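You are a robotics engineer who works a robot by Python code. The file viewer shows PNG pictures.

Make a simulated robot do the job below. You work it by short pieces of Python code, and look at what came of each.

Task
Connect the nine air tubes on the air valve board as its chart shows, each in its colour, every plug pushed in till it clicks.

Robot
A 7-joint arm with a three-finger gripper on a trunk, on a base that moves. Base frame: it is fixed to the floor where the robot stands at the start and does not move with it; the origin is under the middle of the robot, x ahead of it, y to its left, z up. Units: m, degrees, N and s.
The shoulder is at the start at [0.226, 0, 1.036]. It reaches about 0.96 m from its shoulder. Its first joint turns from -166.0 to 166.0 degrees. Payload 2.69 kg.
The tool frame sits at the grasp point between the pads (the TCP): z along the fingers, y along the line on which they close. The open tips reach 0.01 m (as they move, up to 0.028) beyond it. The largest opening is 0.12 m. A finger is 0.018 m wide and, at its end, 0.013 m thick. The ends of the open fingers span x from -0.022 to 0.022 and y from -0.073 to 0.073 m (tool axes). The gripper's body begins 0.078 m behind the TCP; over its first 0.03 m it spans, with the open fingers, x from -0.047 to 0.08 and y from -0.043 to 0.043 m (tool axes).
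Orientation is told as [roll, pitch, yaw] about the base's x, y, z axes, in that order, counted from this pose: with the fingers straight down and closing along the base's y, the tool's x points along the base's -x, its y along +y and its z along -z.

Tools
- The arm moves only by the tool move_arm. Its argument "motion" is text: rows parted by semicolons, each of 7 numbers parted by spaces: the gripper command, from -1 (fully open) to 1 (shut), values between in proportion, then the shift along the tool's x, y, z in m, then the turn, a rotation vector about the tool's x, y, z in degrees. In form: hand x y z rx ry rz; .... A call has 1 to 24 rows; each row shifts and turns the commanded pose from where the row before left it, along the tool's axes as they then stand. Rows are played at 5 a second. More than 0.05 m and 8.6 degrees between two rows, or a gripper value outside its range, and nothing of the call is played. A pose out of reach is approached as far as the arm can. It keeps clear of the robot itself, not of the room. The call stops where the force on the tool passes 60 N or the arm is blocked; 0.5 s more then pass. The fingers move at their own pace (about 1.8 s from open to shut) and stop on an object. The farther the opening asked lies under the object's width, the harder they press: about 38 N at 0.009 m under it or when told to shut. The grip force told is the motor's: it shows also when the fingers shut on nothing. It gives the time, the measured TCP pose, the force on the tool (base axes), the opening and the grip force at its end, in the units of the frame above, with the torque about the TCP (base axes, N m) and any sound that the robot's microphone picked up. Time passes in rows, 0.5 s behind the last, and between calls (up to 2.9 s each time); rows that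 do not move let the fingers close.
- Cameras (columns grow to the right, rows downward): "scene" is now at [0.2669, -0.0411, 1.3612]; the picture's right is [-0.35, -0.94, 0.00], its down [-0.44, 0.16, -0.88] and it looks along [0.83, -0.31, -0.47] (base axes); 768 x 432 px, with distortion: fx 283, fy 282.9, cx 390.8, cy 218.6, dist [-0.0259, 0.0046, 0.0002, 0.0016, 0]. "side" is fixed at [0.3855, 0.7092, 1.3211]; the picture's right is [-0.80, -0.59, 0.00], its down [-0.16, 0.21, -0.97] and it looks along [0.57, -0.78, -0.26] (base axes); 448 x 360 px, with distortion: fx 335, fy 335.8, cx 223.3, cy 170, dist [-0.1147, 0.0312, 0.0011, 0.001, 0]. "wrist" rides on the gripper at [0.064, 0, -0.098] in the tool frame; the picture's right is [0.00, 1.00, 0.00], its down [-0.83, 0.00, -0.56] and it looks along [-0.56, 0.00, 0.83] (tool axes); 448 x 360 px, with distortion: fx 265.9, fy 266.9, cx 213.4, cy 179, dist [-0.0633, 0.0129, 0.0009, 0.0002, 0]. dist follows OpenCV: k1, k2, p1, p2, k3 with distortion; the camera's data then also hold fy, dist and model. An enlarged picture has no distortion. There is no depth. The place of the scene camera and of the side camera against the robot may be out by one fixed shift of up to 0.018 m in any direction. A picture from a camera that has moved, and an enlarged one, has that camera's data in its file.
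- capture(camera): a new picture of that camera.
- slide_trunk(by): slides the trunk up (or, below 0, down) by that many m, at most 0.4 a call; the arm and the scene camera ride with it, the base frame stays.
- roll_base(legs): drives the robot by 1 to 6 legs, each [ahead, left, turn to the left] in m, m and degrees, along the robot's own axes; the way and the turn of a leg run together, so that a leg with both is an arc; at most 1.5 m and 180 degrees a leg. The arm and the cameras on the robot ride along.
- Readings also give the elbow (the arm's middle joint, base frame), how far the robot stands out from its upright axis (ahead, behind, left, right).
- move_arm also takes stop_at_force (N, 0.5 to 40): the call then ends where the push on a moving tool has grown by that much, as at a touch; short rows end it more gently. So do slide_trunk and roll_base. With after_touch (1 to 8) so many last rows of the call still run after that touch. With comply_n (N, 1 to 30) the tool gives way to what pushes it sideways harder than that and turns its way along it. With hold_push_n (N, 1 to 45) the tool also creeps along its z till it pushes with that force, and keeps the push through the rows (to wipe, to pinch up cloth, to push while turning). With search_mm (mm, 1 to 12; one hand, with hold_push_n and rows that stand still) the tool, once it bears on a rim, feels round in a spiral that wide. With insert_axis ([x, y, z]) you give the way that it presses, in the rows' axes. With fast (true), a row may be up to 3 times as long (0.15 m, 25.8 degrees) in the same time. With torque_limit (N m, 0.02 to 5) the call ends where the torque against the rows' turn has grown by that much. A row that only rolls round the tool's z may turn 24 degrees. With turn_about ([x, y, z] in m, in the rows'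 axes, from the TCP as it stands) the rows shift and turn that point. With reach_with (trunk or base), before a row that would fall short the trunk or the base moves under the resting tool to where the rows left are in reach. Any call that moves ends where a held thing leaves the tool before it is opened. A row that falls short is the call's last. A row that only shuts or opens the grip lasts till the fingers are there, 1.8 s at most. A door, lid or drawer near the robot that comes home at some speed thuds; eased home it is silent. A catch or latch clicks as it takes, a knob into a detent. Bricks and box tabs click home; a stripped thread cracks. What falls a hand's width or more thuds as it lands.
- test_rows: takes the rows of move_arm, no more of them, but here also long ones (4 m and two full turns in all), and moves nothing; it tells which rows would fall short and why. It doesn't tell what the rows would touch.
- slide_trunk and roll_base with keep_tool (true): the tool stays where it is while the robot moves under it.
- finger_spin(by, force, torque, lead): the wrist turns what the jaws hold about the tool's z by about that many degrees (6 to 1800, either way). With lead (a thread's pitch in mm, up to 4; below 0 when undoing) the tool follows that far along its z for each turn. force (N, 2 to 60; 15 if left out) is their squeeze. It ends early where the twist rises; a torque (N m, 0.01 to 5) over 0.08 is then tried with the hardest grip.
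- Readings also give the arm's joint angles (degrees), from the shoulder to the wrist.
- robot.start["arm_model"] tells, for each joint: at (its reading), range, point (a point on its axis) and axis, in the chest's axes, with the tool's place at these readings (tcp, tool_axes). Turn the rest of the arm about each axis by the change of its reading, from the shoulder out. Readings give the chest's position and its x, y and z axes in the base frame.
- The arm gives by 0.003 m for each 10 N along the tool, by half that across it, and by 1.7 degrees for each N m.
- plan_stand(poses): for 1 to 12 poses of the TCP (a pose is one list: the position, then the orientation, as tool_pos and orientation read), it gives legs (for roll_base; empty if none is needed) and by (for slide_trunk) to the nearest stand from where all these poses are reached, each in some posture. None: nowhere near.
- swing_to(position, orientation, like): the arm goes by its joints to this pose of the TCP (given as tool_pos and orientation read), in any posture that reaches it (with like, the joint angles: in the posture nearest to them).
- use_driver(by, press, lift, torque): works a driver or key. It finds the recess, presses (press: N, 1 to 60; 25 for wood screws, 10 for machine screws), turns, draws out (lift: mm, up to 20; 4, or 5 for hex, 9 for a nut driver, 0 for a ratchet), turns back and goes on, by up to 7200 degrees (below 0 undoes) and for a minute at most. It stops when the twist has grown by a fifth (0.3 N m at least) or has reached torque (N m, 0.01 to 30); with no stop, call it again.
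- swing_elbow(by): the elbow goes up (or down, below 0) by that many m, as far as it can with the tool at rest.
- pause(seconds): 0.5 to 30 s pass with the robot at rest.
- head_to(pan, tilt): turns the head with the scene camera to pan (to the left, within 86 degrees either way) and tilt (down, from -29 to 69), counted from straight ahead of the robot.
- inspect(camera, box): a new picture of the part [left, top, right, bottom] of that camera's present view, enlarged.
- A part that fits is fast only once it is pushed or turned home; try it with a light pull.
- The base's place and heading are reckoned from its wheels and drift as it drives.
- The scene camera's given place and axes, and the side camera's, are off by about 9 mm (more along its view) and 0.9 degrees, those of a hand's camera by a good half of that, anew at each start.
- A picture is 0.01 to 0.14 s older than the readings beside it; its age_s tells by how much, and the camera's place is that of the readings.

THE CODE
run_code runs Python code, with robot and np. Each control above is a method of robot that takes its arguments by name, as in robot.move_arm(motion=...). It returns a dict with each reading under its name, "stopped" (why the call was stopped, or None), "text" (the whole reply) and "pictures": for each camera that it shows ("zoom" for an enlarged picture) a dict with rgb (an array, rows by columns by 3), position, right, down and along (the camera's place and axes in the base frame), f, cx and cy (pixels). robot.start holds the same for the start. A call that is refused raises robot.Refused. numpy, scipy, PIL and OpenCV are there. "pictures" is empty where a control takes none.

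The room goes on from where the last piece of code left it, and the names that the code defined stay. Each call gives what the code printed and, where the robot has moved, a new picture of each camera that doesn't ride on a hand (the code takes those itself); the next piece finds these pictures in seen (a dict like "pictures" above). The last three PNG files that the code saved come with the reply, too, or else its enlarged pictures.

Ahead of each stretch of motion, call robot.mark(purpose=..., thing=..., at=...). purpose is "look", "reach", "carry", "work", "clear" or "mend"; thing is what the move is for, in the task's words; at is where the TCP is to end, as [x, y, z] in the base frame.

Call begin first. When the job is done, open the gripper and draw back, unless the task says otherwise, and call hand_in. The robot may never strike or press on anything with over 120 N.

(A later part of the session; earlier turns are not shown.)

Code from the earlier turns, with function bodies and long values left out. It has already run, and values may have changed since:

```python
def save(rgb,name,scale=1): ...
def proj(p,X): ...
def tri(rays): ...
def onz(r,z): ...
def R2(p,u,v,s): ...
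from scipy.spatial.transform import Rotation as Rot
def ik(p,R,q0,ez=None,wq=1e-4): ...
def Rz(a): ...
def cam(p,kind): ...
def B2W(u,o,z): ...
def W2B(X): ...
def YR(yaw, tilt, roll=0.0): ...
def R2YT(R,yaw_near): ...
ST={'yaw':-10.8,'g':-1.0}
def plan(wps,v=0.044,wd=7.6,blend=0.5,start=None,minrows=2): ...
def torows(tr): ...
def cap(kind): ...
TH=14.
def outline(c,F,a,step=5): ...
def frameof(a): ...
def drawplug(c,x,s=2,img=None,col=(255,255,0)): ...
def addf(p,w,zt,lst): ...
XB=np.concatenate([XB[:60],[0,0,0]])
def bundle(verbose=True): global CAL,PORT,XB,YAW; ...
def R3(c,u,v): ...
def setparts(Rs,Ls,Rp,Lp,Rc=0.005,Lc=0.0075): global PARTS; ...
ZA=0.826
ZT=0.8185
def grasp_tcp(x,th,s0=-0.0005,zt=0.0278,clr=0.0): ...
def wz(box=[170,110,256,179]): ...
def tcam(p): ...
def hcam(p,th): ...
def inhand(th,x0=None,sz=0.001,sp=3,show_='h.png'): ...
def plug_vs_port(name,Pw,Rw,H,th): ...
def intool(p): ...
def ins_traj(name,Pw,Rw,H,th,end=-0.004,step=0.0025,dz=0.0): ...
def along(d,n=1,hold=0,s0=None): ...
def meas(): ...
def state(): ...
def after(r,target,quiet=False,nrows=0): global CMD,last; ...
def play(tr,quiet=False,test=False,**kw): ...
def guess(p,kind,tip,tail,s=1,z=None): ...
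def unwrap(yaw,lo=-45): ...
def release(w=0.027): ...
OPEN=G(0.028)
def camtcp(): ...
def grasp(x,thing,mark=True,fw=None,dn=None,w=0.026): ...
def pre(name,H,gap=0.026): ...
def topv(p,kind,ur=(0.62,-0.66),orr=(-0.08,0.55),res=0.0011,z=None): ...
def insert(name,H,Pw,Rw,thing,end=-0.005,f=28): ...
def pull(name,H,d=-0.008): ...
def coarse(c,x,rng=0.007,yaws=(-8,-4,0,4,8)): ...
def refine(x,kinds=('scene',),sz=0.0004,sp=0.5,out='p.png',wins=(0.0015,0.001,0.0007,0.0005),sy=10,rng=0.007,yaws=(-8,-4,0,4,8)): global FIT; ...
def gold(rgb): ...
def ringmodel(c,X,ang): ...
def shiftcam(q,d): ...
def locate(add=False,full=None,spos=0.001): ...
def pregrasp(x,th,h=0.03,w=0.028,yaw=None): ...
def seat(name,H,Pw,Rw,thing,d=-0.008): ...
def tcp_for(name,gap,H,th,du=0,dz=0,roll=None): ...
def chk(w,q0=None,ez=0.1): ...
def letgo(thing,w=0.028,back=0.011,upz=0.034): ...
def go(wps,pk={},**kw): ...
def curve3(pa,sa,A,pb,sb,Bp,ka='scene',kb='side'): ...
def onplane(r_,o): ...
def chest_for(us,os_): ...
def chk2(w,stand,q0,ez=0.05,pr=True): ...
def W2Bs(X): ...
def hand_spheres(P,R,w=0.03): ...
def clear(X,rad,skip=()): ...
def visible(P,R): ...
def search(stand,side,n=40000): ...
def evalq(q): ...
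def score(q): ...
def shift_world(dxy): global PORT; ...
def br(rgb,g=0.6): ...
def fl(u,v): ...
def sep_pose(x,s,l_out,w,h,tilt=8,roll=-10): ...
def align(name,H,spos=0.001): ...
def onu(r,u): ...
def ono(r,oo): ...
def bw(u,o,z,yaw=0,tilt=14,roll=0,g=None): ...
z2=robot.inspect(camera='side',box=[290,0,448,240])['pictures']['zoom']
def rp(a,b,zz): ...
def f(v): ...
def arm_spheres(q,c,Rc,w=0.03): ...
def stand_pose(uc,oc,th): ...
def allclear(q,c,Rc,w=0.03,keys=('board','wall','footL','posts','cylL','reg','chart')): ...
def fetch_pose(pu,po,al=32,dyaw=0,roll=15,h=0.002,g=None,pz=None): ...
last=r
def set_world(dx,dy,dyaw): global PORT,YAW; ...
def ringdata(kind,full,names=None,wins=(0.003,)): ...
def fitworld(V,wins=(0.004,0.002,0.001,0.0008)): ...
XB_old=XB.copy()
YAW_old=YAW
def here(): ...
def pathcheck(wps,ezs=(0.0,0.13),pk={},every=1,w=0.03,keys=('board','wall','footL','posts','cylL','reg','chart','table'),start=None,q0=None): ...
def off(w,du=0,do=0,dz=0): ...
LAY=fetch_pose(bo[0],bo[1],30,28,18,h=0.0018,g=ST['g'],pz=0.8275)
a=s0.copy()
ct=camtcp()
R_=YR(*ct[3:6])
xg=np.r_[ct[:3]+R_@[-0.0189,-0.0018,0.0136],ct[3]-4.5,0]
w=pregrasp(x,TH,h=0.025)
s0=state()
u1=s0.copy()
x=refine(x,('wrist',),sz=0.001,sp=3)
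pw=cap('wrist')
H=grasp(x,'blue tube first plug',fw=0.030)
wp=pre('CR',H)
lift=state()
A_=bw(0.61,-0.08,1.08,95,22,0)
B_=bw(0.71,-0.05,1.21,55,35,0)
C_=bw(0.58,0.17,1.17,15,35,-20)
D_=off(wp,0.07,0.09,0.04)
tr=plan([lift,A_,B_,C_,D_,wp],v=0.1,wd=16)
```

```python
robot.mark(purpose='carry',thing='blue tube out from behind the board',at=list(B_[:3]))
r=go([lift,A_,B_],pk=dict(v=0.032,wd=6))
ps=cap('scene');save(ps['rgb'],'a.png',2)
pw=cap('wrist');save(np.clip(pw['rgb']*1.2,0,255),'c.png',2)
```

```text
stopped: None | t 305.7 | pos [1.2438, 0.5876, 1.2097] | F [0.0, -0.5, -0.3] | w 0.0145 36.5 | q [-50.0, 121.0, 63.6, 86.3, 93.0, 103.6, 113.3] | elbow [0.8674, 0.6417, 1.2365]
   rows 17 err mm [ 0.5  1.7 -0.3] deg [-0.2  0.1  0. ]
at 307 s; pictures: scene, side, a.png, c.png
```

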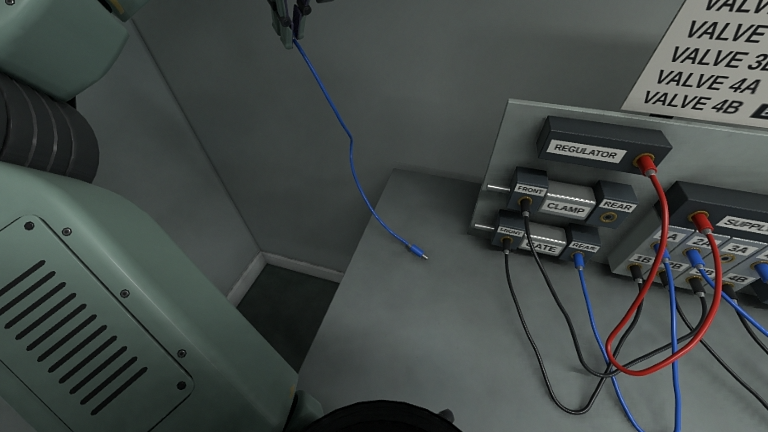

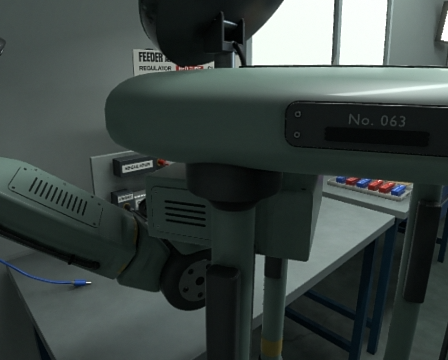

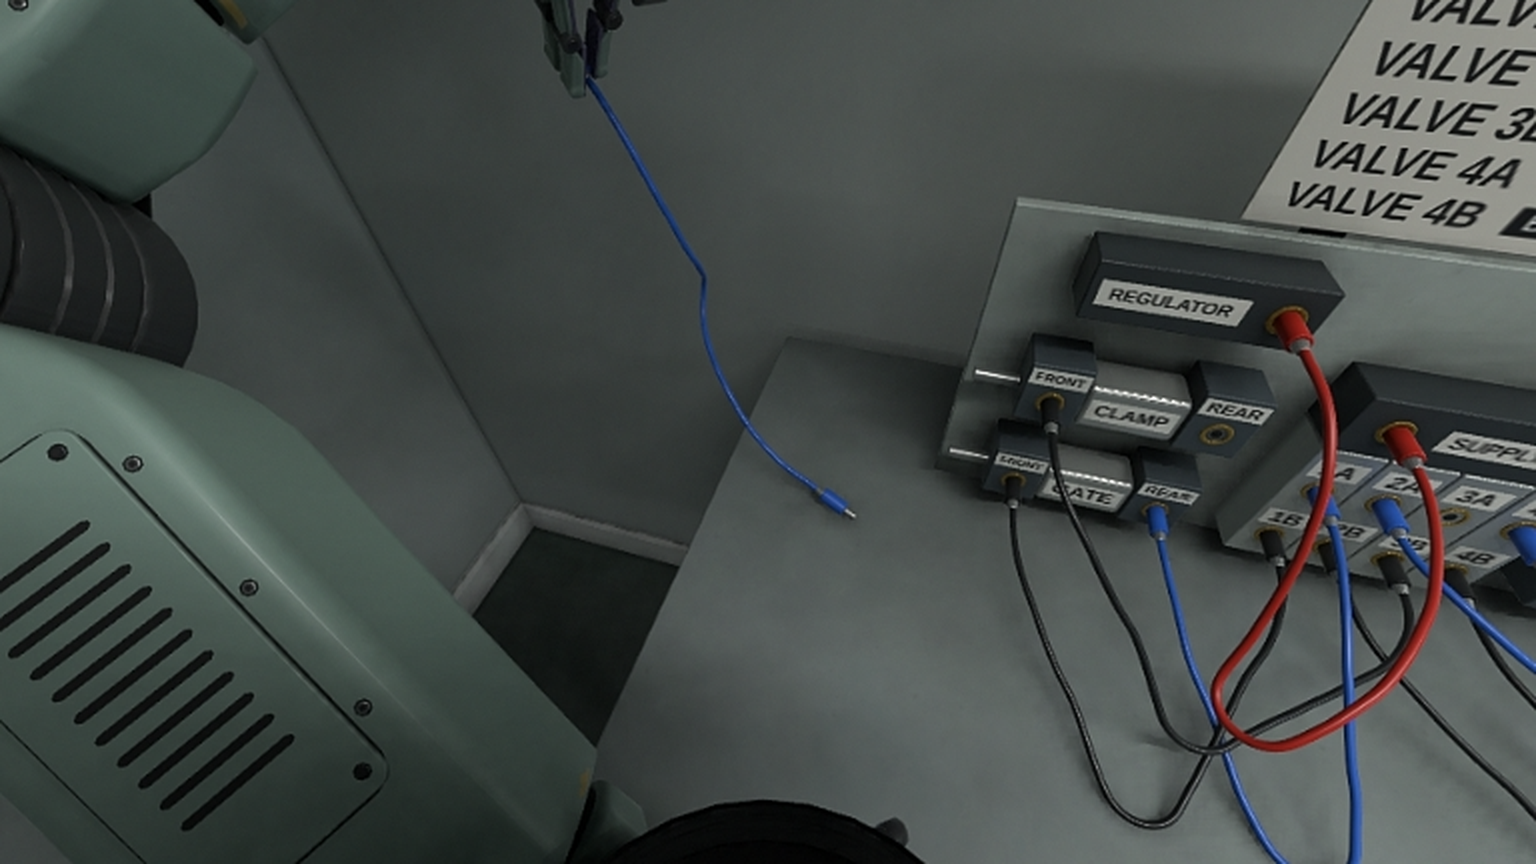

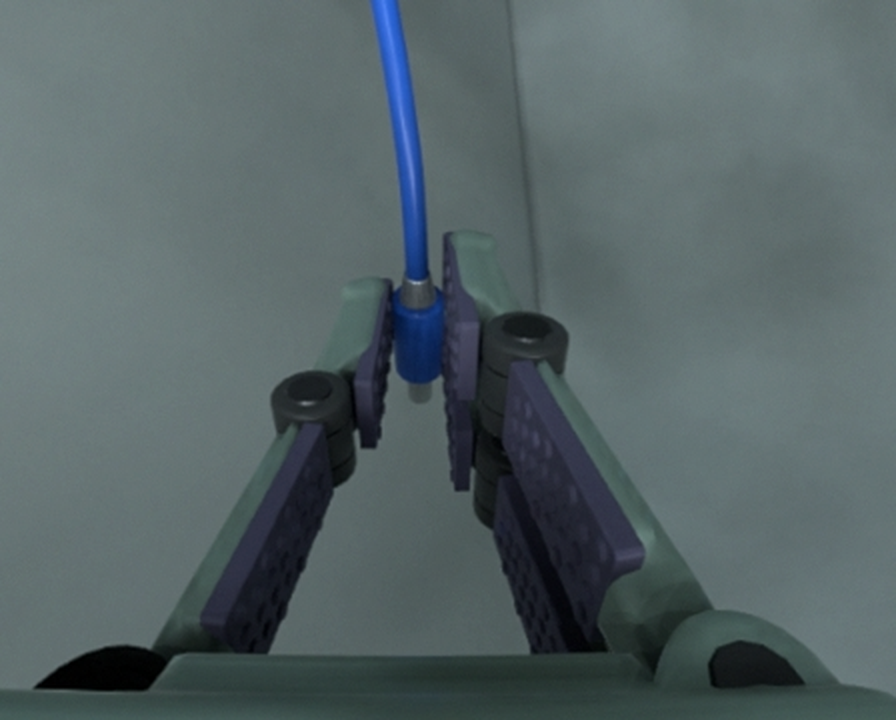

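```python
def carry_cam(c):
    c=dict(c);Rm=Rz(YAW-YAW_old);O0=np.array([XB_old[0],XB_old[1],0]);O1=np.array([XB[0],XB[1],0])
    c['position']=O1+Rm@(np.array(c['position'])-O0)
    for k in('right','down','along'): c[k]=Rm@np.array(c[k])
    return c
def curve3c(ca,sa,A,cb,sb,Bp):
    Bp=np.array(Bp,float);t=np.linspace(0,len(Bp)-1,200);Bd=np.stack([np.interp(t,np.arange(len(Bp)),Bp[:,i]) for i in range(2)],1);out=[]
    for uv in A:
        ra=R2(ca,*uv,sa);res=[tri([ra,R2(cb,*q,sb)]) for q in Bd];j=int(np.argmin([r_[1][0] for r_ in res]))
        out.append(W2B(res[j][0]));print('  ',np.round(out[-1],3),res[j][1][0])
    return np.array(out)
cs=cam(ps,'scene');cz2=carry_cam(cam(z2,'side'))
print('REG arm');red1=curve3c(cs,2,[(1303,352),(1322,385),(1330,440),(1325,500),(1300,560),(1265,615),(1228,665),(1217,700)],cz2,2.2,[(22,548),(50,570),(80,610),(100,660),(115,715),(130,760),(145,770)])
print('SUP arm');red2=curve3c(cs,2,[(1420,468),(1435,520),(1437,580),(1420,650),(1385,695),(1330,732),(1275,747),(1235,730)],cz2,2.2,[(115,597),(140,612),(165,645),(180,690),(181,730),(170,760),(150,771)])
xs=guess(ps,'scene',(856,518),(817,489),2);print(W2B(xs[:3]),xs[3]-YAW)
def dense(P,n=8): return np.vstack([np.linspace(a,b,n,endpoint=False) for a,b in zip(P[:-1],P[1:])]+[P[-1:]])
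RED=np.vstack([dense(np.vstack([[0.182,0,1.0926],red1])),dense(np.vstack([[0.065,0,1.0164],red2]))])
def tubeclear(wps,T,start=None,pk={},w=0.016):
    tr=plan(wps,start=start,**pk);best=(9,)
    for i,w_ in enumerate(tr):
        X,rad=hand_spheres(w_[:3],YR(*w_[3:6]),w);d=np.linalg.norm(W2Bs(X)[:,None]-T[None],axis=2)-rad[:,None]-0.004
        if d.min()<best[0]: best=(round(float(d.min()),3),i,len(tr)-1,int(d.argmin()//len(T)),np.round(T[d.argmin()%len(T)],3))
    return best
for ro in (-40,-45,-55):
    ROLL=ro;wp=pre('CR',H);D_=off(wp,0.07,0.07,0.05)
    print(ro,tubeclear([C_,D_,wp,pre('CR',H,0)],RED))
```

```text
REG arm
   [0.174 0.025 1.086] 0.0017
   [0.158 0.035 1.071] 0.0
   [0.138 0.05  1.039] 0.0001
   [-0.182 -0.271  0.676] 0.0
   [-0.063 -0.097  0.74 ] 0.0
   [0.072 0.064 0.844] 0.0
   [0.168 0.17  0.927] 0.0
   [0.18  0.198 0.926] 0.0
SUP arm
   [-0.817 -0.862  0.277] 0.0
   [0.044 0.055 0.99 ] 0.0
   [0.059 0.103 0.982] 0.0023
   [0.134 0.19  1.023] 0.0035
   [0.176 0.234 1.043] 0.0006
   [0.252 0.289 1.102] 0.0
   [0.162 0.227 0.943] 0.0
   [0.172 0.215 0.926] 0.0
[0.4575 0.0421 0.826 ] -117.95903038754699
-40 (0.01, 18, 18, 12, array([0.174, 0.025, 1.086]))
-45 (0.018, 18, 18, 12, array([0.174, 0.025, 1.086]))
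-55 (0.032, 18, 18, 10, array([0.148, 0.042, 1.055]))
at 307 s; pictures: none, as the robot has not moved
```

```python
px1=[(1303,352),(1322,385),(1330,440),(1325,500),(1300,560),(1265,615),(1228,665),(1217,700)]
for us in ([0.181,0.178,0.172,0.168,0.168,0.17,0.175,0.175],[0.181,0.175,0.163,0.155,0.15,0.15,0.155,0.16]):
    red1=np.array([onu(R2(cs,*p,2),u_) for p,u_ in zip(px1,us)]);print(np.round(red1,3).tolist(),np.linalg.norm(np.diff(red1,axis=0),axis=1).sum())
    RED1=dense(np.vstack([[0.182,0,1.0926],red1]))
    for ro in (-45,-52,-60):
        ROLL=ro;wp=pre('CR',H);D_=off(wp,0.07,0.06,0.045)
        print(ro,tubeclear([C_,D_,wp,pre('CR',H,0)],RED1))
px2=[(1053,432),(1065,490),(1095,565),(1135,635),(1160,710),(1200,750)]
blk=np.array([onu(R2(cs,*p,2),u_) for p,u_ in zip(px2,[0.299,0.293,0.275,0.25,0.225,0.19])]);print(np.round(blk,3).tolist())
BLK=dense(np.vstack([[0.3,0,0.9835],blk]))
for ro in (-45,-52,-60):
    ROLL=ro;wp=pre('CR',H);D_=off(wp,0.07,0.06,0.045)
    print(ro,tubeclear([C_,D_,wp,pre('CR',H,0)],BLK))
# 3A from this stand
ROLL=0;w3=pre('3A',H,0);c,Rc=here()
for ez in (0.05,0.12,0.2,0.25):
    q,ep,er,pts=ik(Rc.T@(w3[:3]-c),Rc.T@YR(*w3[3:6]),np.array([0,110,75,80,70,90,90.]),ez=ez)
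    print(ez,np.round(q),round(ep,4),'elb',np.round(W2B(Rc@pts[3]+c),2),'wr',np.round(W2B(Rc@pts[5]+c),3),allclear(q,c,Rc,keys=('board','reg','chart','cylL')))
```

```text
[[0.181, 0.033, 1.091], [0.178, 0.062, 1.089], [0.172, 0.091, 1.072], [0.168, 0.118, 1.048], [0.168, 0.14, 1.016], [0.17, 0.158, 0.977], [0.175, 0.177, 0.938], [0.175, 0.194, 0.919]] 0.25130341328048644
-45 (0.013, 17, 18, 14, array([0.175, 0.077, 1.081]))
-52 (0.023, 17, 18, 14, array([0.175, 0.077, 1.081]))
-60 (0.032, 16, 18, 10, array([0.17 , 0.101, 1.063]))
[[0.181, 0.033, 1.091], [0.175, 0.058, 1.086], [0.163, 0.08, 1.063], [0.155, 0.103, 1.034], [0.15, 0.121, 0.994], [0.15, 0.139, 0.95], [0.155, 0.159, 0.907], [0.16, 0.181, 0.894]] 0.2643873168740625
-45 (0.015, 17, 18, 14, array([0.169, 0.069, 1.075]))
-52 (0.025, 17, 18, 14, array([0.169, 0.069, 1.075]))
-60 (0.029, 16, 18, 4, array([0.154, 0.108, 1.024]))
[[0.299, 0.035, 0.984], [0.293, 0.096, 0.986], [0.275, 0.154, 0.983], [0.25, 0.192, 0.973], [0.225, 0.222, 0.941], [0.19, 0.229, 0.915]]
-45 (0.028, 15, 18, 11, array([0.286, 0.118, 0.985]))
-52 (0.019, 16, 18, 15, array([0.291, 0.104, 0.986]))
-60 (0.007, 17, 18, 18, array([0.295, 0.073, 0.985]))
0.05 [ 37.  97.  73.  84. 100. 108.  89.] 0.0 elb [0.32 0.09 1.09] wr [-0.024  0.086  1.197] {'board': (0.047, 2), 'reg': (0.008, 50), 'chart': (0.053, 21), 'cylL': (0.033, 50)}
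0.12 [ 35. 109.  87.  84.  85.  95.  88.] 0.0 elb [0.34 0.1  1.16] wr [-0.024  0.086  1.197] {'board': (0.047, 2), 'reg': (0.029, 50), 'chart': (0.053, 21), 'cylL': (0.093, 50)}
0.2 [ 37. 124. 105.  84.  68.  81.  91.] 0.0 elb [0.33 0.14 1.23] wr [-0.024  0.086  1.197] {'board': (0.047, 2), 'reg': (0.1, 50), 'chart': (0.053, 21), 'cylL': (0.118, 13)}
0.25 [ 37. 124. 105.  84.  68.  81.  91.] 0.0 elb [0.33 0.14 1.23] wr [-0.024  0.086  1.197] {'board': (0.047, 2), 'reg': (0.1, 50), 'chart': (0.053, 21), 'cylL': (0.118, 13)}
at 307 s; pictures: none, as the robot has not moved
```

```python
ROLL=-50;wp=pre('CR',H);D_=off(wp,0.06,0.05,0.05);C_=bw(0.53,0.19,1.16,18,30,-22)
print(tubeclear([C_,D_,wp],RED1),tubeclear([C_,D_,wp],BLK))
robot.mark(purpose='carry',thing='blue tube plug to CLAMP REAR',at=list(wp[:3]))
r=go([C_,D_,wp],pk=dict(v=0.036,wd=6.5))
H,Pw,Rw=align('CR',H,spos=0.002)
ps=cap('scene');save(ps['rgb'],'a.png',2)
```

```text
(0.019, 18, 18, 10, array([0.16 , 0.089, 1.052])) (0.025, 17, 18, 15, array([0.293, 0.096, 0.986]))
stopped: None | t 311.1 | pos [1.0521, 0.0904, 1.0007] | F [0.2, 0.1, -1.1] | w 0.014 35.9 | q [-30.2, 90.7, 69.8, 135.3, 82.5, 52.3, 91.8] | elbow [0.9889, 0.6183, 1.0506]
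   rows 21 err mm [-1.4  0.2  0.9] deg [-0.11 -0.18 -0.25]
  in hand [ 0.0296 -0.0001 -0.0257 -0.1096  0.223 ] {'inl': 0.89, 'found': [np.float64(0.67)], 'med': 0.063}
  rings {'GR': 44, 'CR': 43, 'SUP': 44, '1A': 44, '2A': 43, '3A': 60, '4A': 43, '1B': 44, '2B': 29, '3B': 35} cam corr mm [-3.4 -2.8 -1. ] deg [-0.01 -0.12 -0.01] med res mm 0.074 | true-read mm [-2.8 -0.1 -0.9]
  CR: front (u,o,z) mm [-0.7 30.   0. ] tip [-0.7 16.   0.1] yaw,pitch off [0.1 0.3]
at 312 s; pictures: scene, side, h.png, a.png
```

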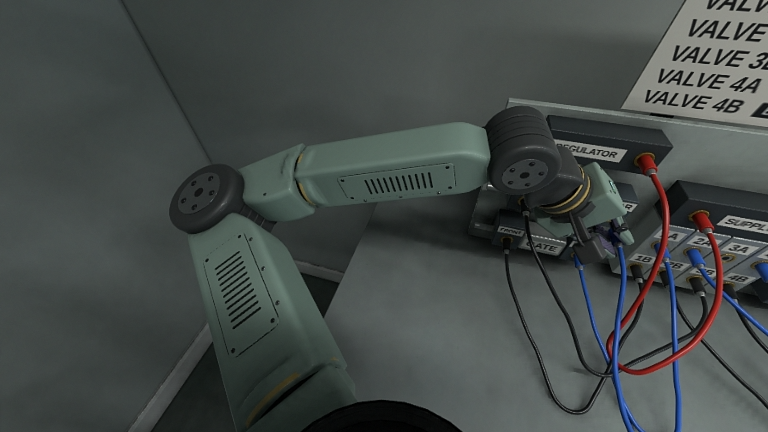

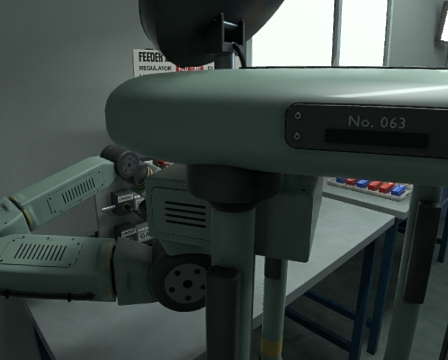

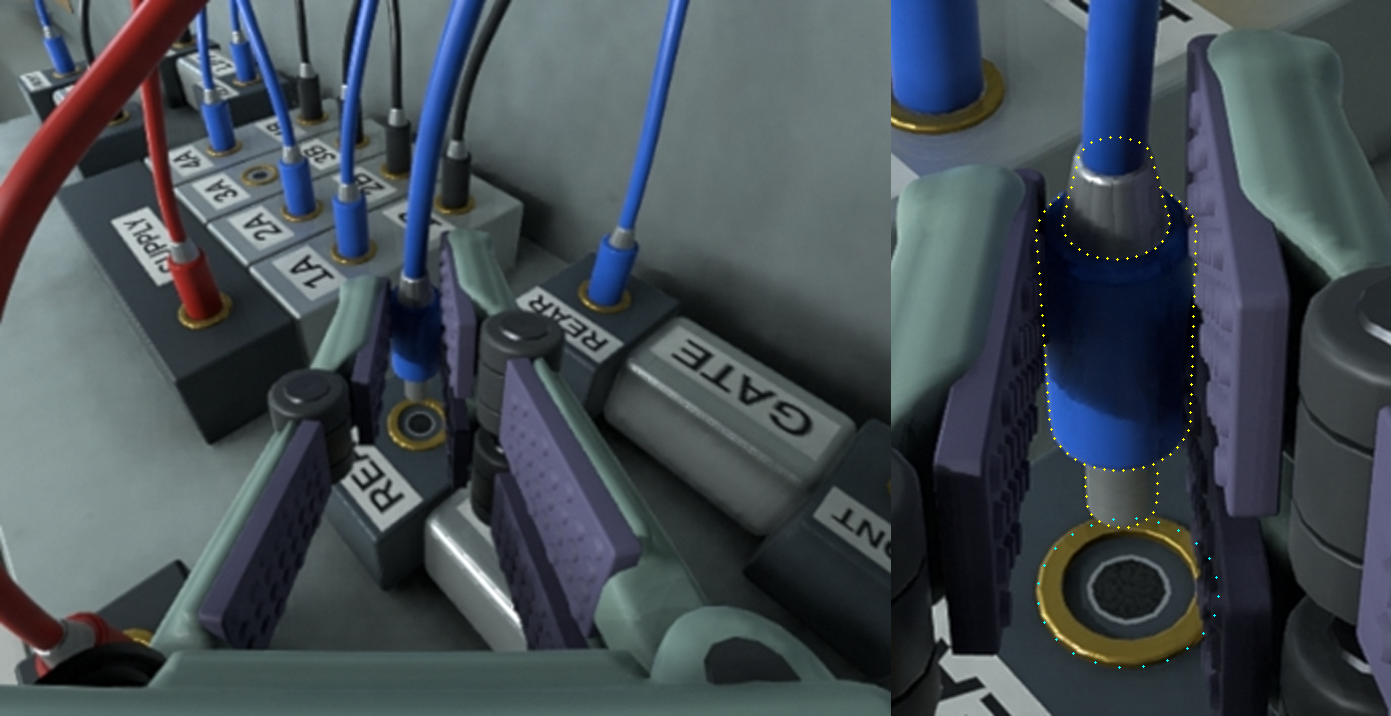

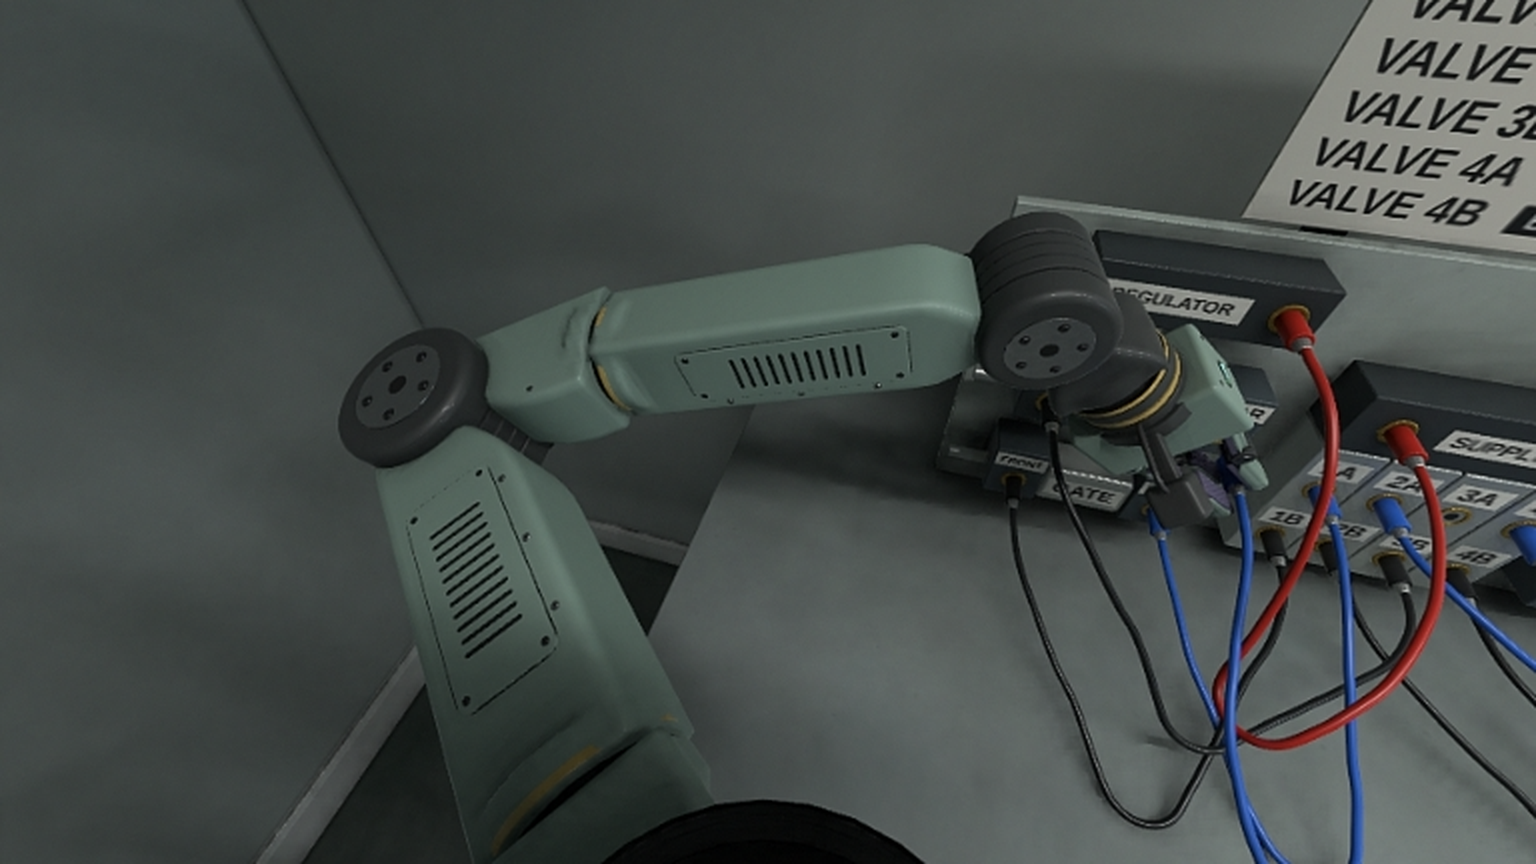

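```python
zz=robot.inspect(camera='side',box=[130,220,330,360])['pictures']['zoom'];save(np.clip(zz['rgb']*1.5,0,255),'a.png',2.5)
zz2=robot.inspect(camera='scene',box=[540,290,768,432])['pictures']['zoom'];save(zz2['rgb'],'b.png',1.6)
```

```text
at 312 s; pictures: a.png, b.png
```

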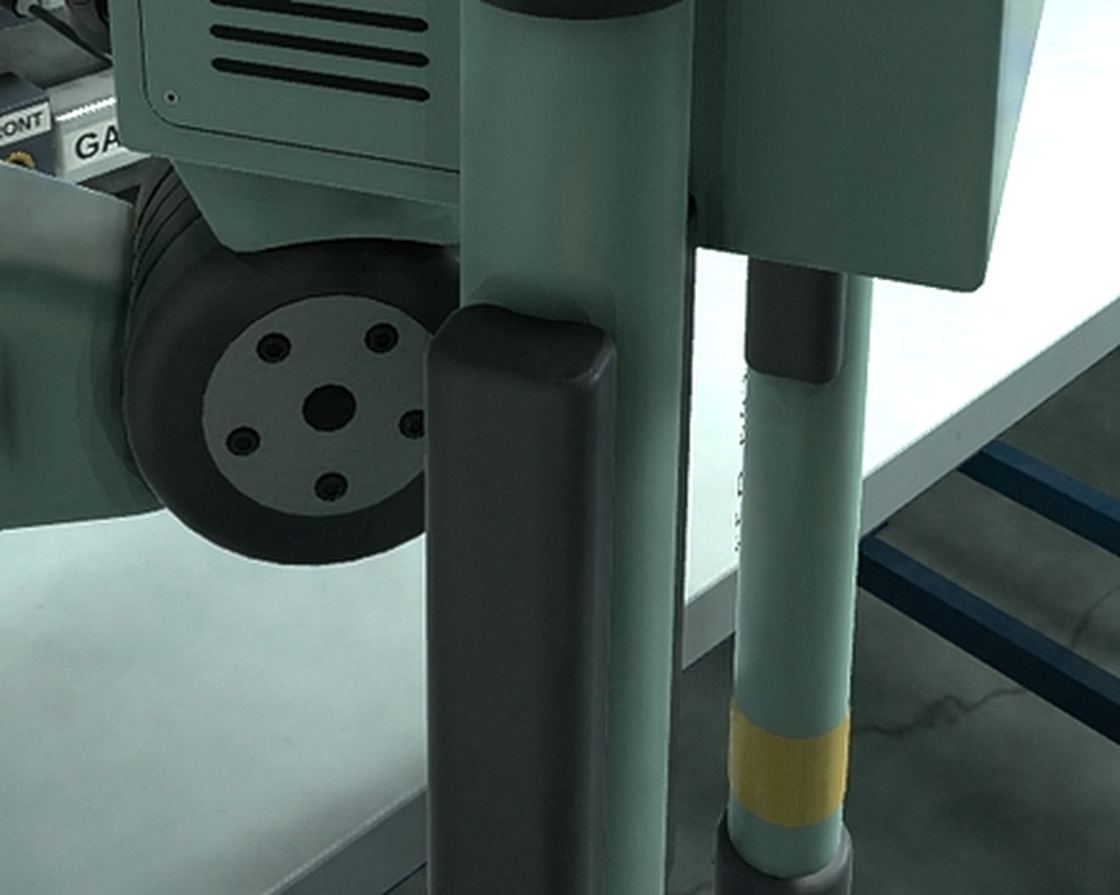

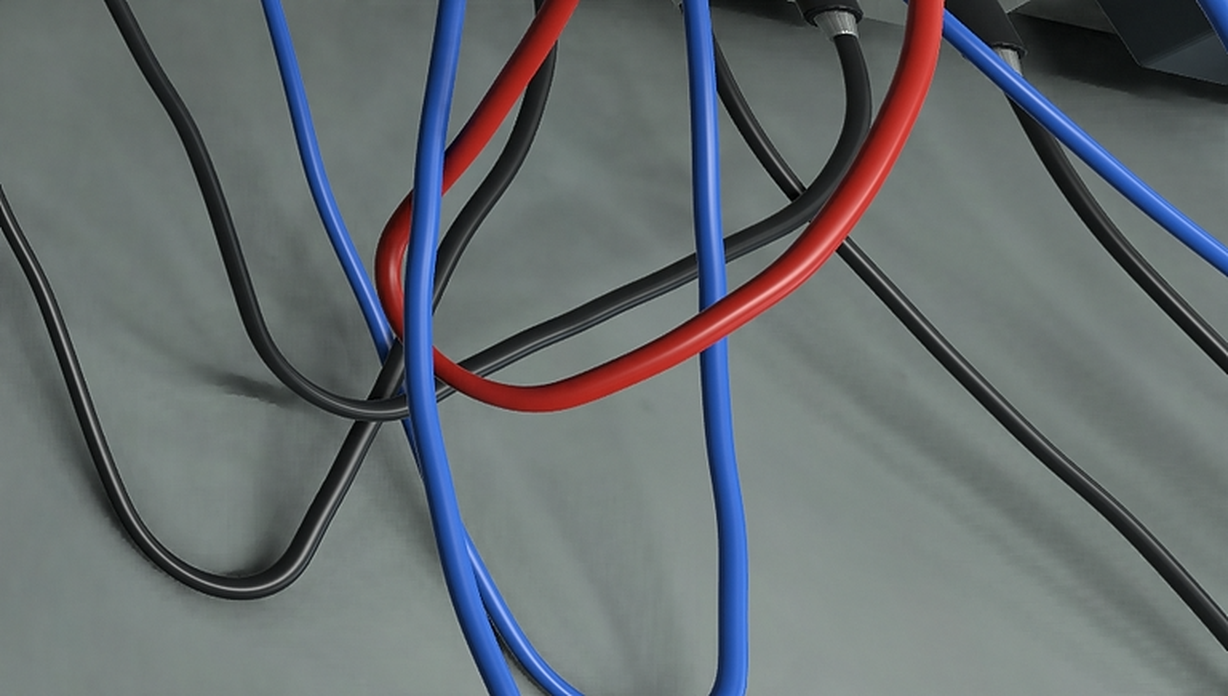

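```python
robot.mark(purpose='look',thing='blue tube loose plug',at=list(state()[:3]))
r=robot.head_to(pan=-66,tilt=50);last=r
ps=cap('scene');save(ps['rgb'],'a.png',2)
```

```text
at 314 s; pictures: scene, side, a.png
```

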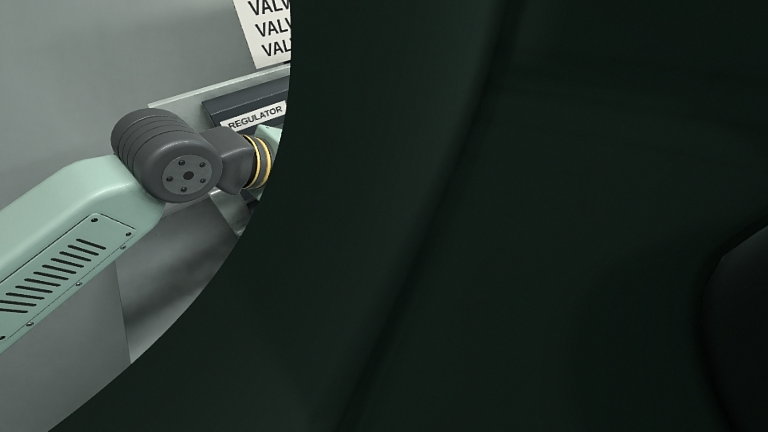

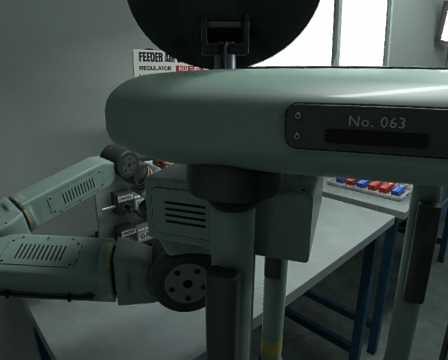

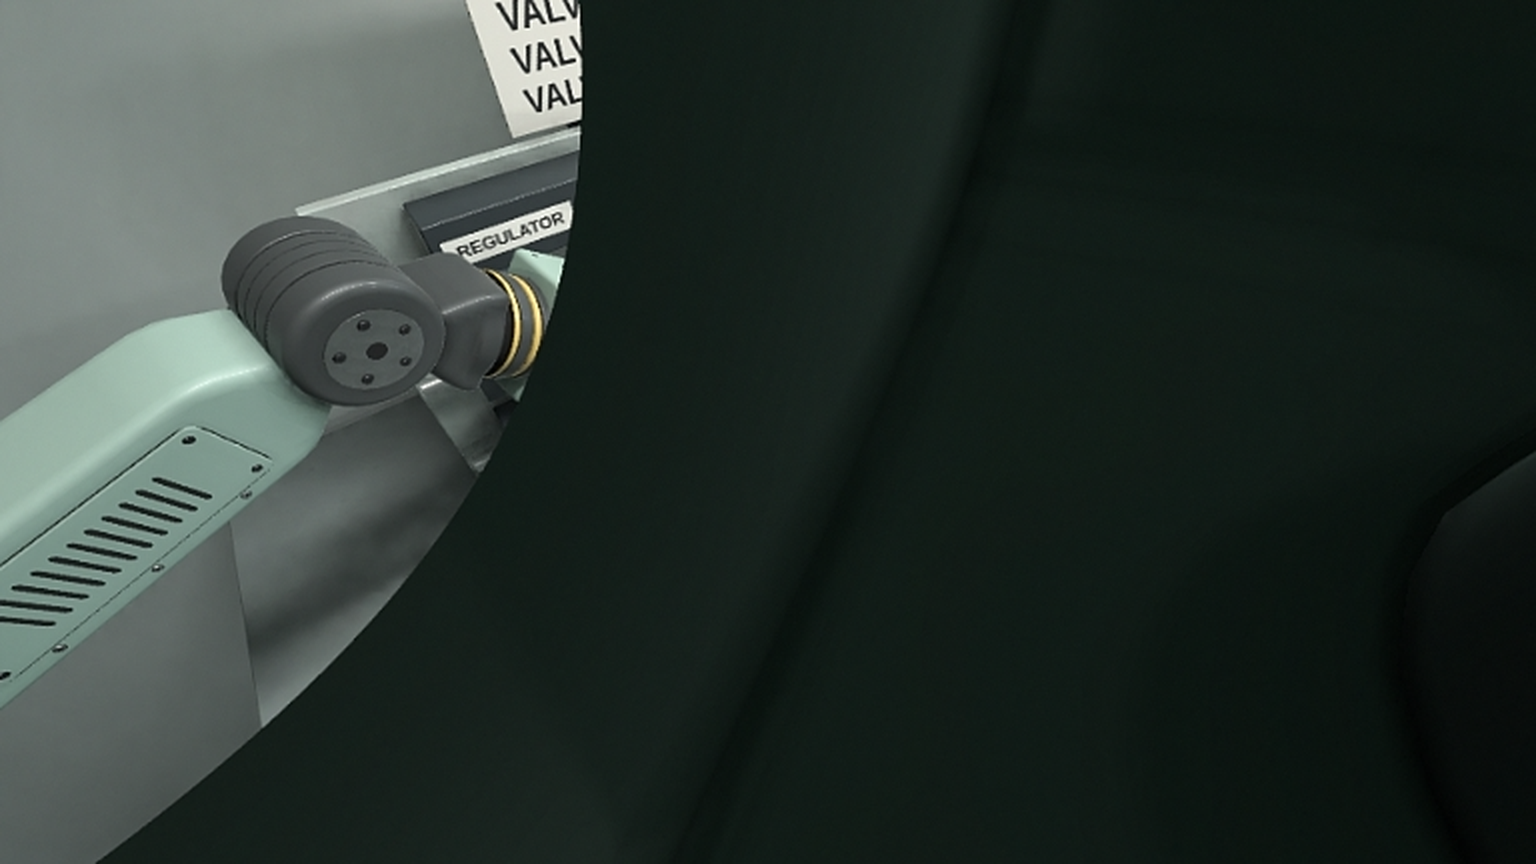

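```python
cz3=carry_cam(cam(zz,'side'))   # side camera is told in the frame it had at the start
print(W2B(cam(zz,'side')['position']),W2B(cz3['position']))
for cc in (cam(zz,'side'),cz3):
    print([np.round(proj(cc,PORT[n])[0]*2.5) for n in ('GF',)])
for px in [(425,790),(685,600),(735,570),(862,482),(425,540),(695,255),(748,260),(870,285)]:
    print(px,np.round(W2B(onz(R2(cz3,*px,2.5),ZT)),3))
c2=cam(zz2,'scene')
for px in [(452,0),(425,200),(420,380),(445,520),(500,690)]:
    print(px,[np.round(W2B(onz(R2(c2,*px,1.6),z_)),3).tolist() for z_ in (0.96,0.93,0.90,0.87)])
print('cam',W2B(cam(ps,'scene')['position']), Rz(last['robot x, y, heading'][2]).T@(np.array(ps['position'])-[*last['robot x, y, heading'][:2],0]), Rz(last['robot x, y, heading'][2]).T@(np.array(zz2['position'])-[*last['robot x, y, heading'][:2],0]))
zz3=robot.inspect(camera='side',box=[235,250,300,360])['pictures']['zoom'];save(zz3['rgb'],'a.png',2.2)
```

```text
[0.6964 0.8204 1.3216] [0.6961 0.8274 1.3216]
[array([  1., 179.])]
[array([ 14., 172.])]
(425, 790) [0.368 0.421 0.819]
(685, 600) [0.23  0.419 0.819]
(735, 570) [0.201 0.421 0.819]
(862, 482) [0.116 0.422 0.819]
(425, 540) [0.282 0.319 0.819]
(695, 255) [0.021 0.238 0.819]
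(748, 260) [0.004 0.262 0.819]
(870, 285) [-0.023  0.324  0.819]
(452, 0) [[0.165, 0.121, 0.96], [0.143, 0.098, 0.93], [0.122, 0.074, 0.9], [0.1, 0.051, 0.87]]
(425, 200) [[0.187, 0.188, 0.96], [0.167, 0.171, 0.93], [0.147, 0.153, 0.9], [0.127, 0.135, 0.87]]
(420, 380) [[0.198, 0.237, 0.96], [0.18, 0.223, 0.93], [0.161, 0.21, 0.9], [0.142, 0.196, 0.87]]
(445, 520) [[0.2, 0.267, 0.96], [0.181, 0.256, 0.93], [0.163, 0.245, 0.9], [0.144, 0.234, 0.87]]
(500, 690) [[0.196, 0.298, 0.96], [0.178, 0.29, 0.93], [0.159, 0.282, 0.9], [0.14, 0.273, 0.87]]
cam [0.3312 0.4121 1.3094] [ 0.1976 -0.0876  1.3199] [ 0.257  -0.0203  1.325 ]
at 314 s; pictures: a.png
```

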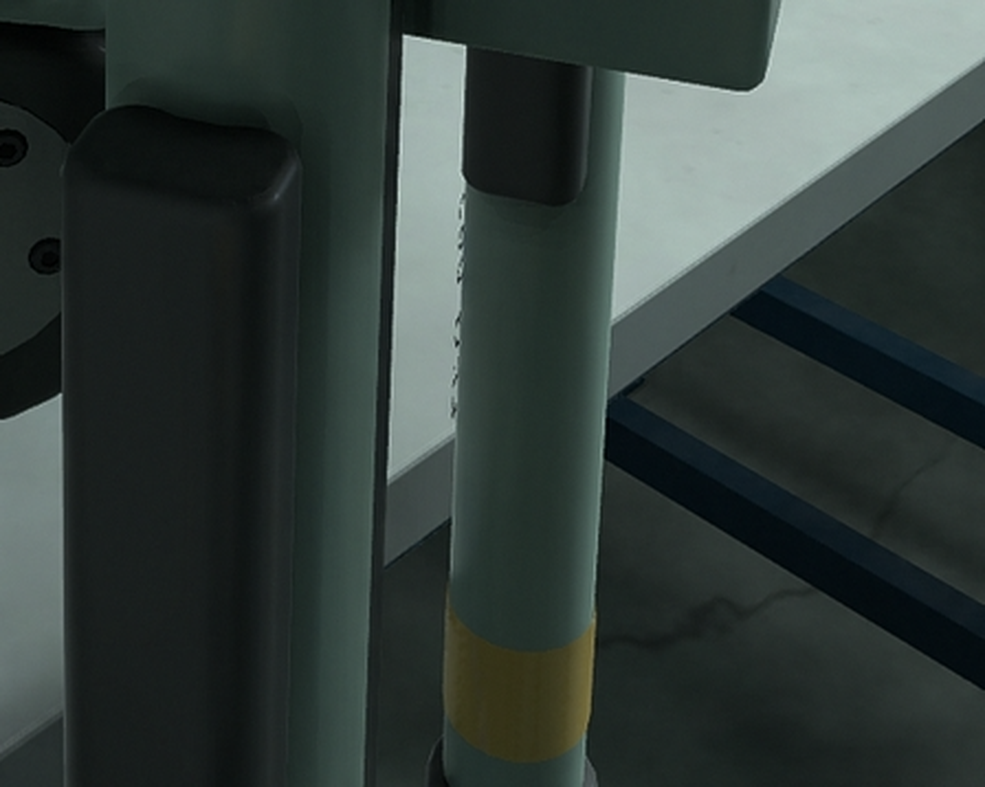

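```python
r=robot.head_to(pan=-34,tilt=53);last=r
ps=cap('scene');save(ps['rgb'],'a.png',2)
```

```text
at 315 s; pictures: scene, side, a.png
```

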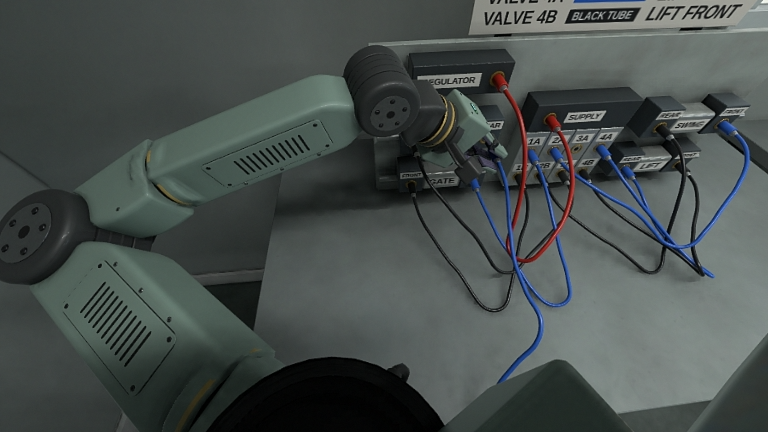

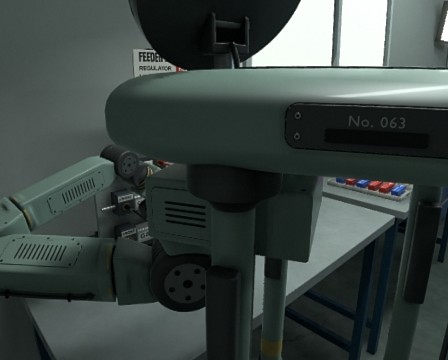

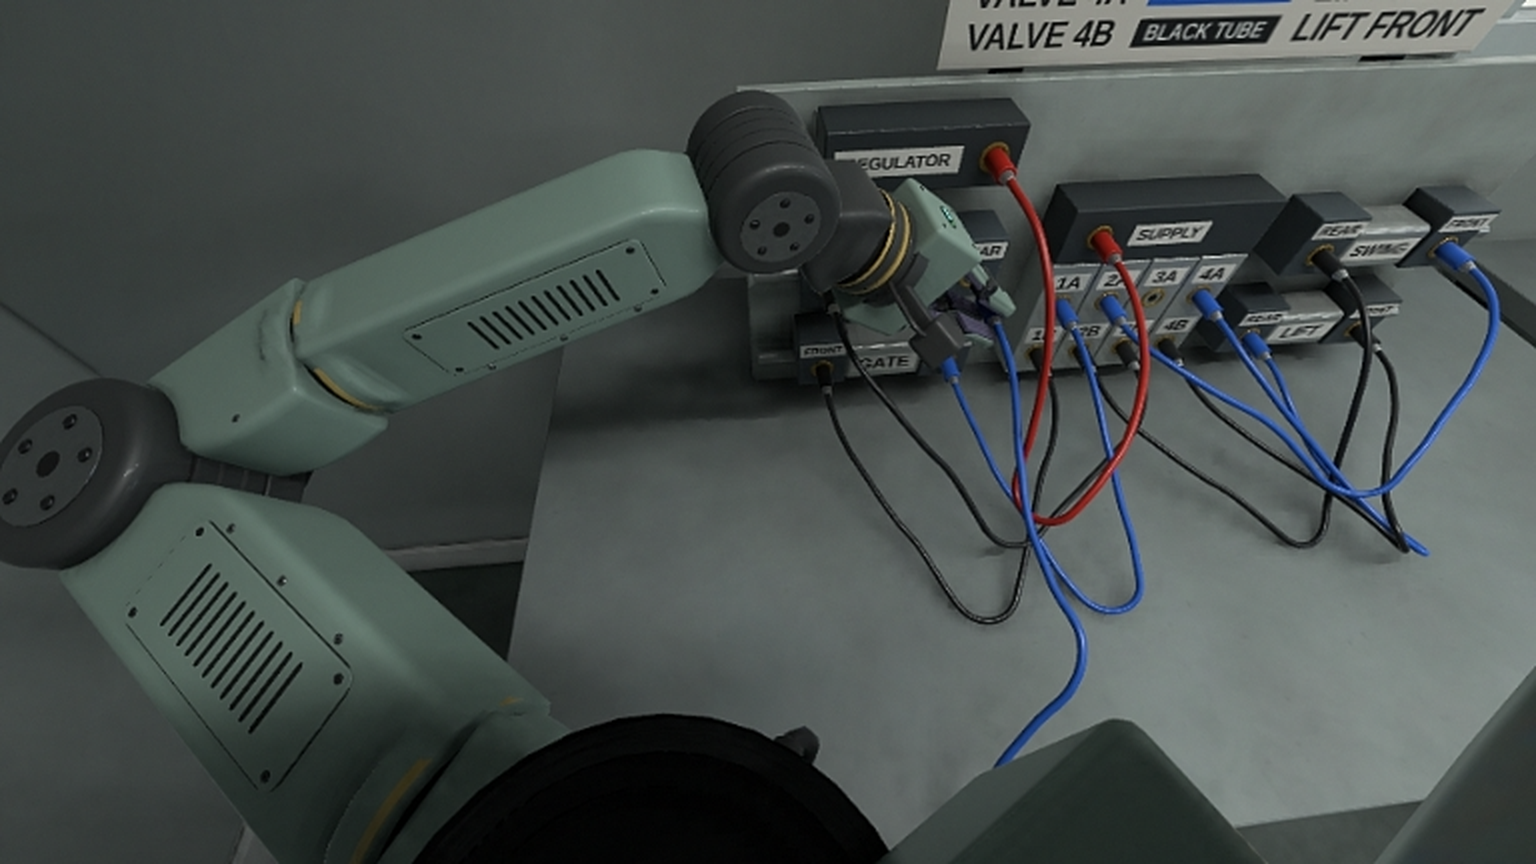

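```python
cs=cam(ps,'scene')
for px in [(1083,660),(1050,715),(1000,765)]: print(px,[np.round(W2B(onz(R2(cs,*px,2),z_)),3).tolist() for z_ in (0.91,0.88,0.85)])
E1=off(pre('CR',H),0.075,0.035,0.06)
for U_ in (bw(0.40,0.045,1.21,0,38,-40),bw(0.40,0.045,1.21,0,36,-25)):
    tr=plan([E1,U_],v=0.028,wd=5);print(len(tr),robot.test_rows(motion='; '.join(torows(tr)))['text'][:300])
    pathcheck([E1,U_],ezs=(0.02,0.12));print(tubeclear([E1,U_],RED1),tubeclear([E1,U_],BLK))
```

```text
(1083, 660) [[0.172, 0.314, 0.91], [0.156, 0.308, 0.88], [0.14, 0.301, 0.85]]
(1050, 715) [[0.207, 0.345, 0.91], [0.193, 0.341, 0.88], [0.18, 0.337, 0.85]]
(1000, 765) [[0.248, 0.369, 0.91], [0.238, 0.367, 0.88], [0.227, 0.364, 0.85]]
14 every row is in reach
  ez 0.02 rows 9 {'cylL': (0.032, 2, 1), 'reg': (0.033, 20, 1)} end q [-33.  88.  26. 122.  78.  96. 100.] max err 0.0 elbow [0.72 0.24 1.06] wrist [0.519 0.19  1.352]
  ez 0.12 rows 9 {'cylL': (0.032, 2, 1), 'reg': (0.033, 20, 1)} end q [-59. 105.  40. 122.  59.  68. 111.] max err 0.0 elbow [0.75 0.38 1.16] wrist [0.519 0.19  1.352]
(0.019, 0, 9, 10, array([0.16 , 0.089, 1.052])) (0.024, 1, 9, 15, array([0.294, 0.089, 0.986]))
14 every row is in reach
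  ez 0.02 rows 9 {'cylL': (0.032, 2, 1), 'reg': (0.033, 20, 1)} end q [-22.  92.  23. 118.  83. 115. 104.] max err 0.0 elbow [0.68 0.18 1.08] wrist [0.481 0.183 1.383]
  ez 0.12 rows 9 {'cylL': (0.032, 2, 1), 'reg': (0.033, 20, 1)} end q [-45. 105.  36. 118.  68.  89. 110.] max err 0.0 elbow [0.73 0.31 1.16] wrist [0.481 0.183 1.383]
(0.019, 0, 9, 10, array([0.16 , 0.089, 1.052])) (0.024, 1, 9, 15, array([0.294, 0.089, 0.986]))
at 315 s; pictures: scene, side
```

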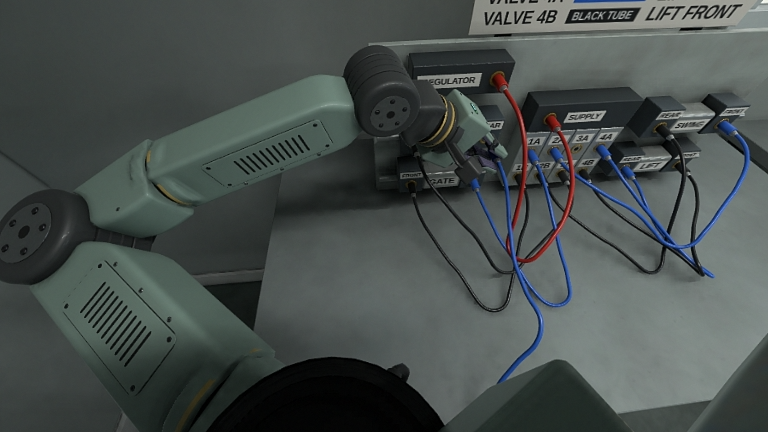

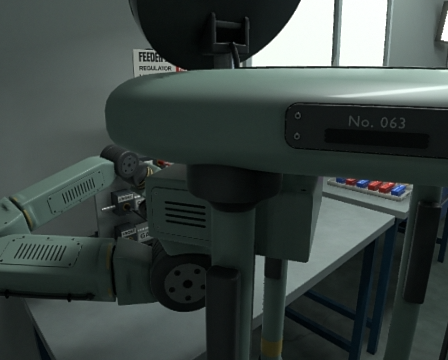

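```python
Ru=Rz(YAW)@Rot.from_euler('y',-22,degrees=True).as_matrix()@Rz(-YAW)@YR(YAW,14,-50)
U_=np.array([*B2W(0.39,0.05,1.20),*R2YT(Ru,YAW),ST['g']]);print(U_)
pathcheck([E1,U_],ezs=(0.02,0.12))
robot.mark(purpose='mend',thing='blue tube',at=list(U_[:3]))
r=go([E1,U_],pk=dict(v=0.024,wd=5))
ps=cap('scene');save(ps['rgb'],'a.png',2)
```

```text
[  1.0919   0.2868   1.2    -33.5608  46.1515 -45.2564   0.9333]
  ez 0.02 rows 10 {'cylL': (0.031, 2, 1), 'reg': (0.032, 2, 7)} end q [-49.  89.  39. 121.  58.  72. 126.] max err 0.0 elbow [0.76 0.32 1.06] wrist [0.565 0.158 1.315]
  ez 0.12 rows 10 {'cylL': (0.031, 2, 1), 'reg': (0.032, 2, 7)} end q [-66. 106.  50. 121.  35.  55. 145.] max err 0.0 elbow [0.76 0.42 1.16] wrist [0.565 0.158 1.315]
stopped: None | t 318.4 | pos [1.0927, 0.2878, 1.2019] | F [0.1, -0.1, 0.1] | w 0.014 35.4 | q [-46.7, 87.0, 37.2, 121.1, 59.7, 74.2, 125.0] | elbow [0.8984, 0.6912, 1.0497]
   rows 14 err mm [0.8 1.  1.9] deg [-0.05  0.27  0.06]
at 318 s; pictures: scene, side, a.png
```

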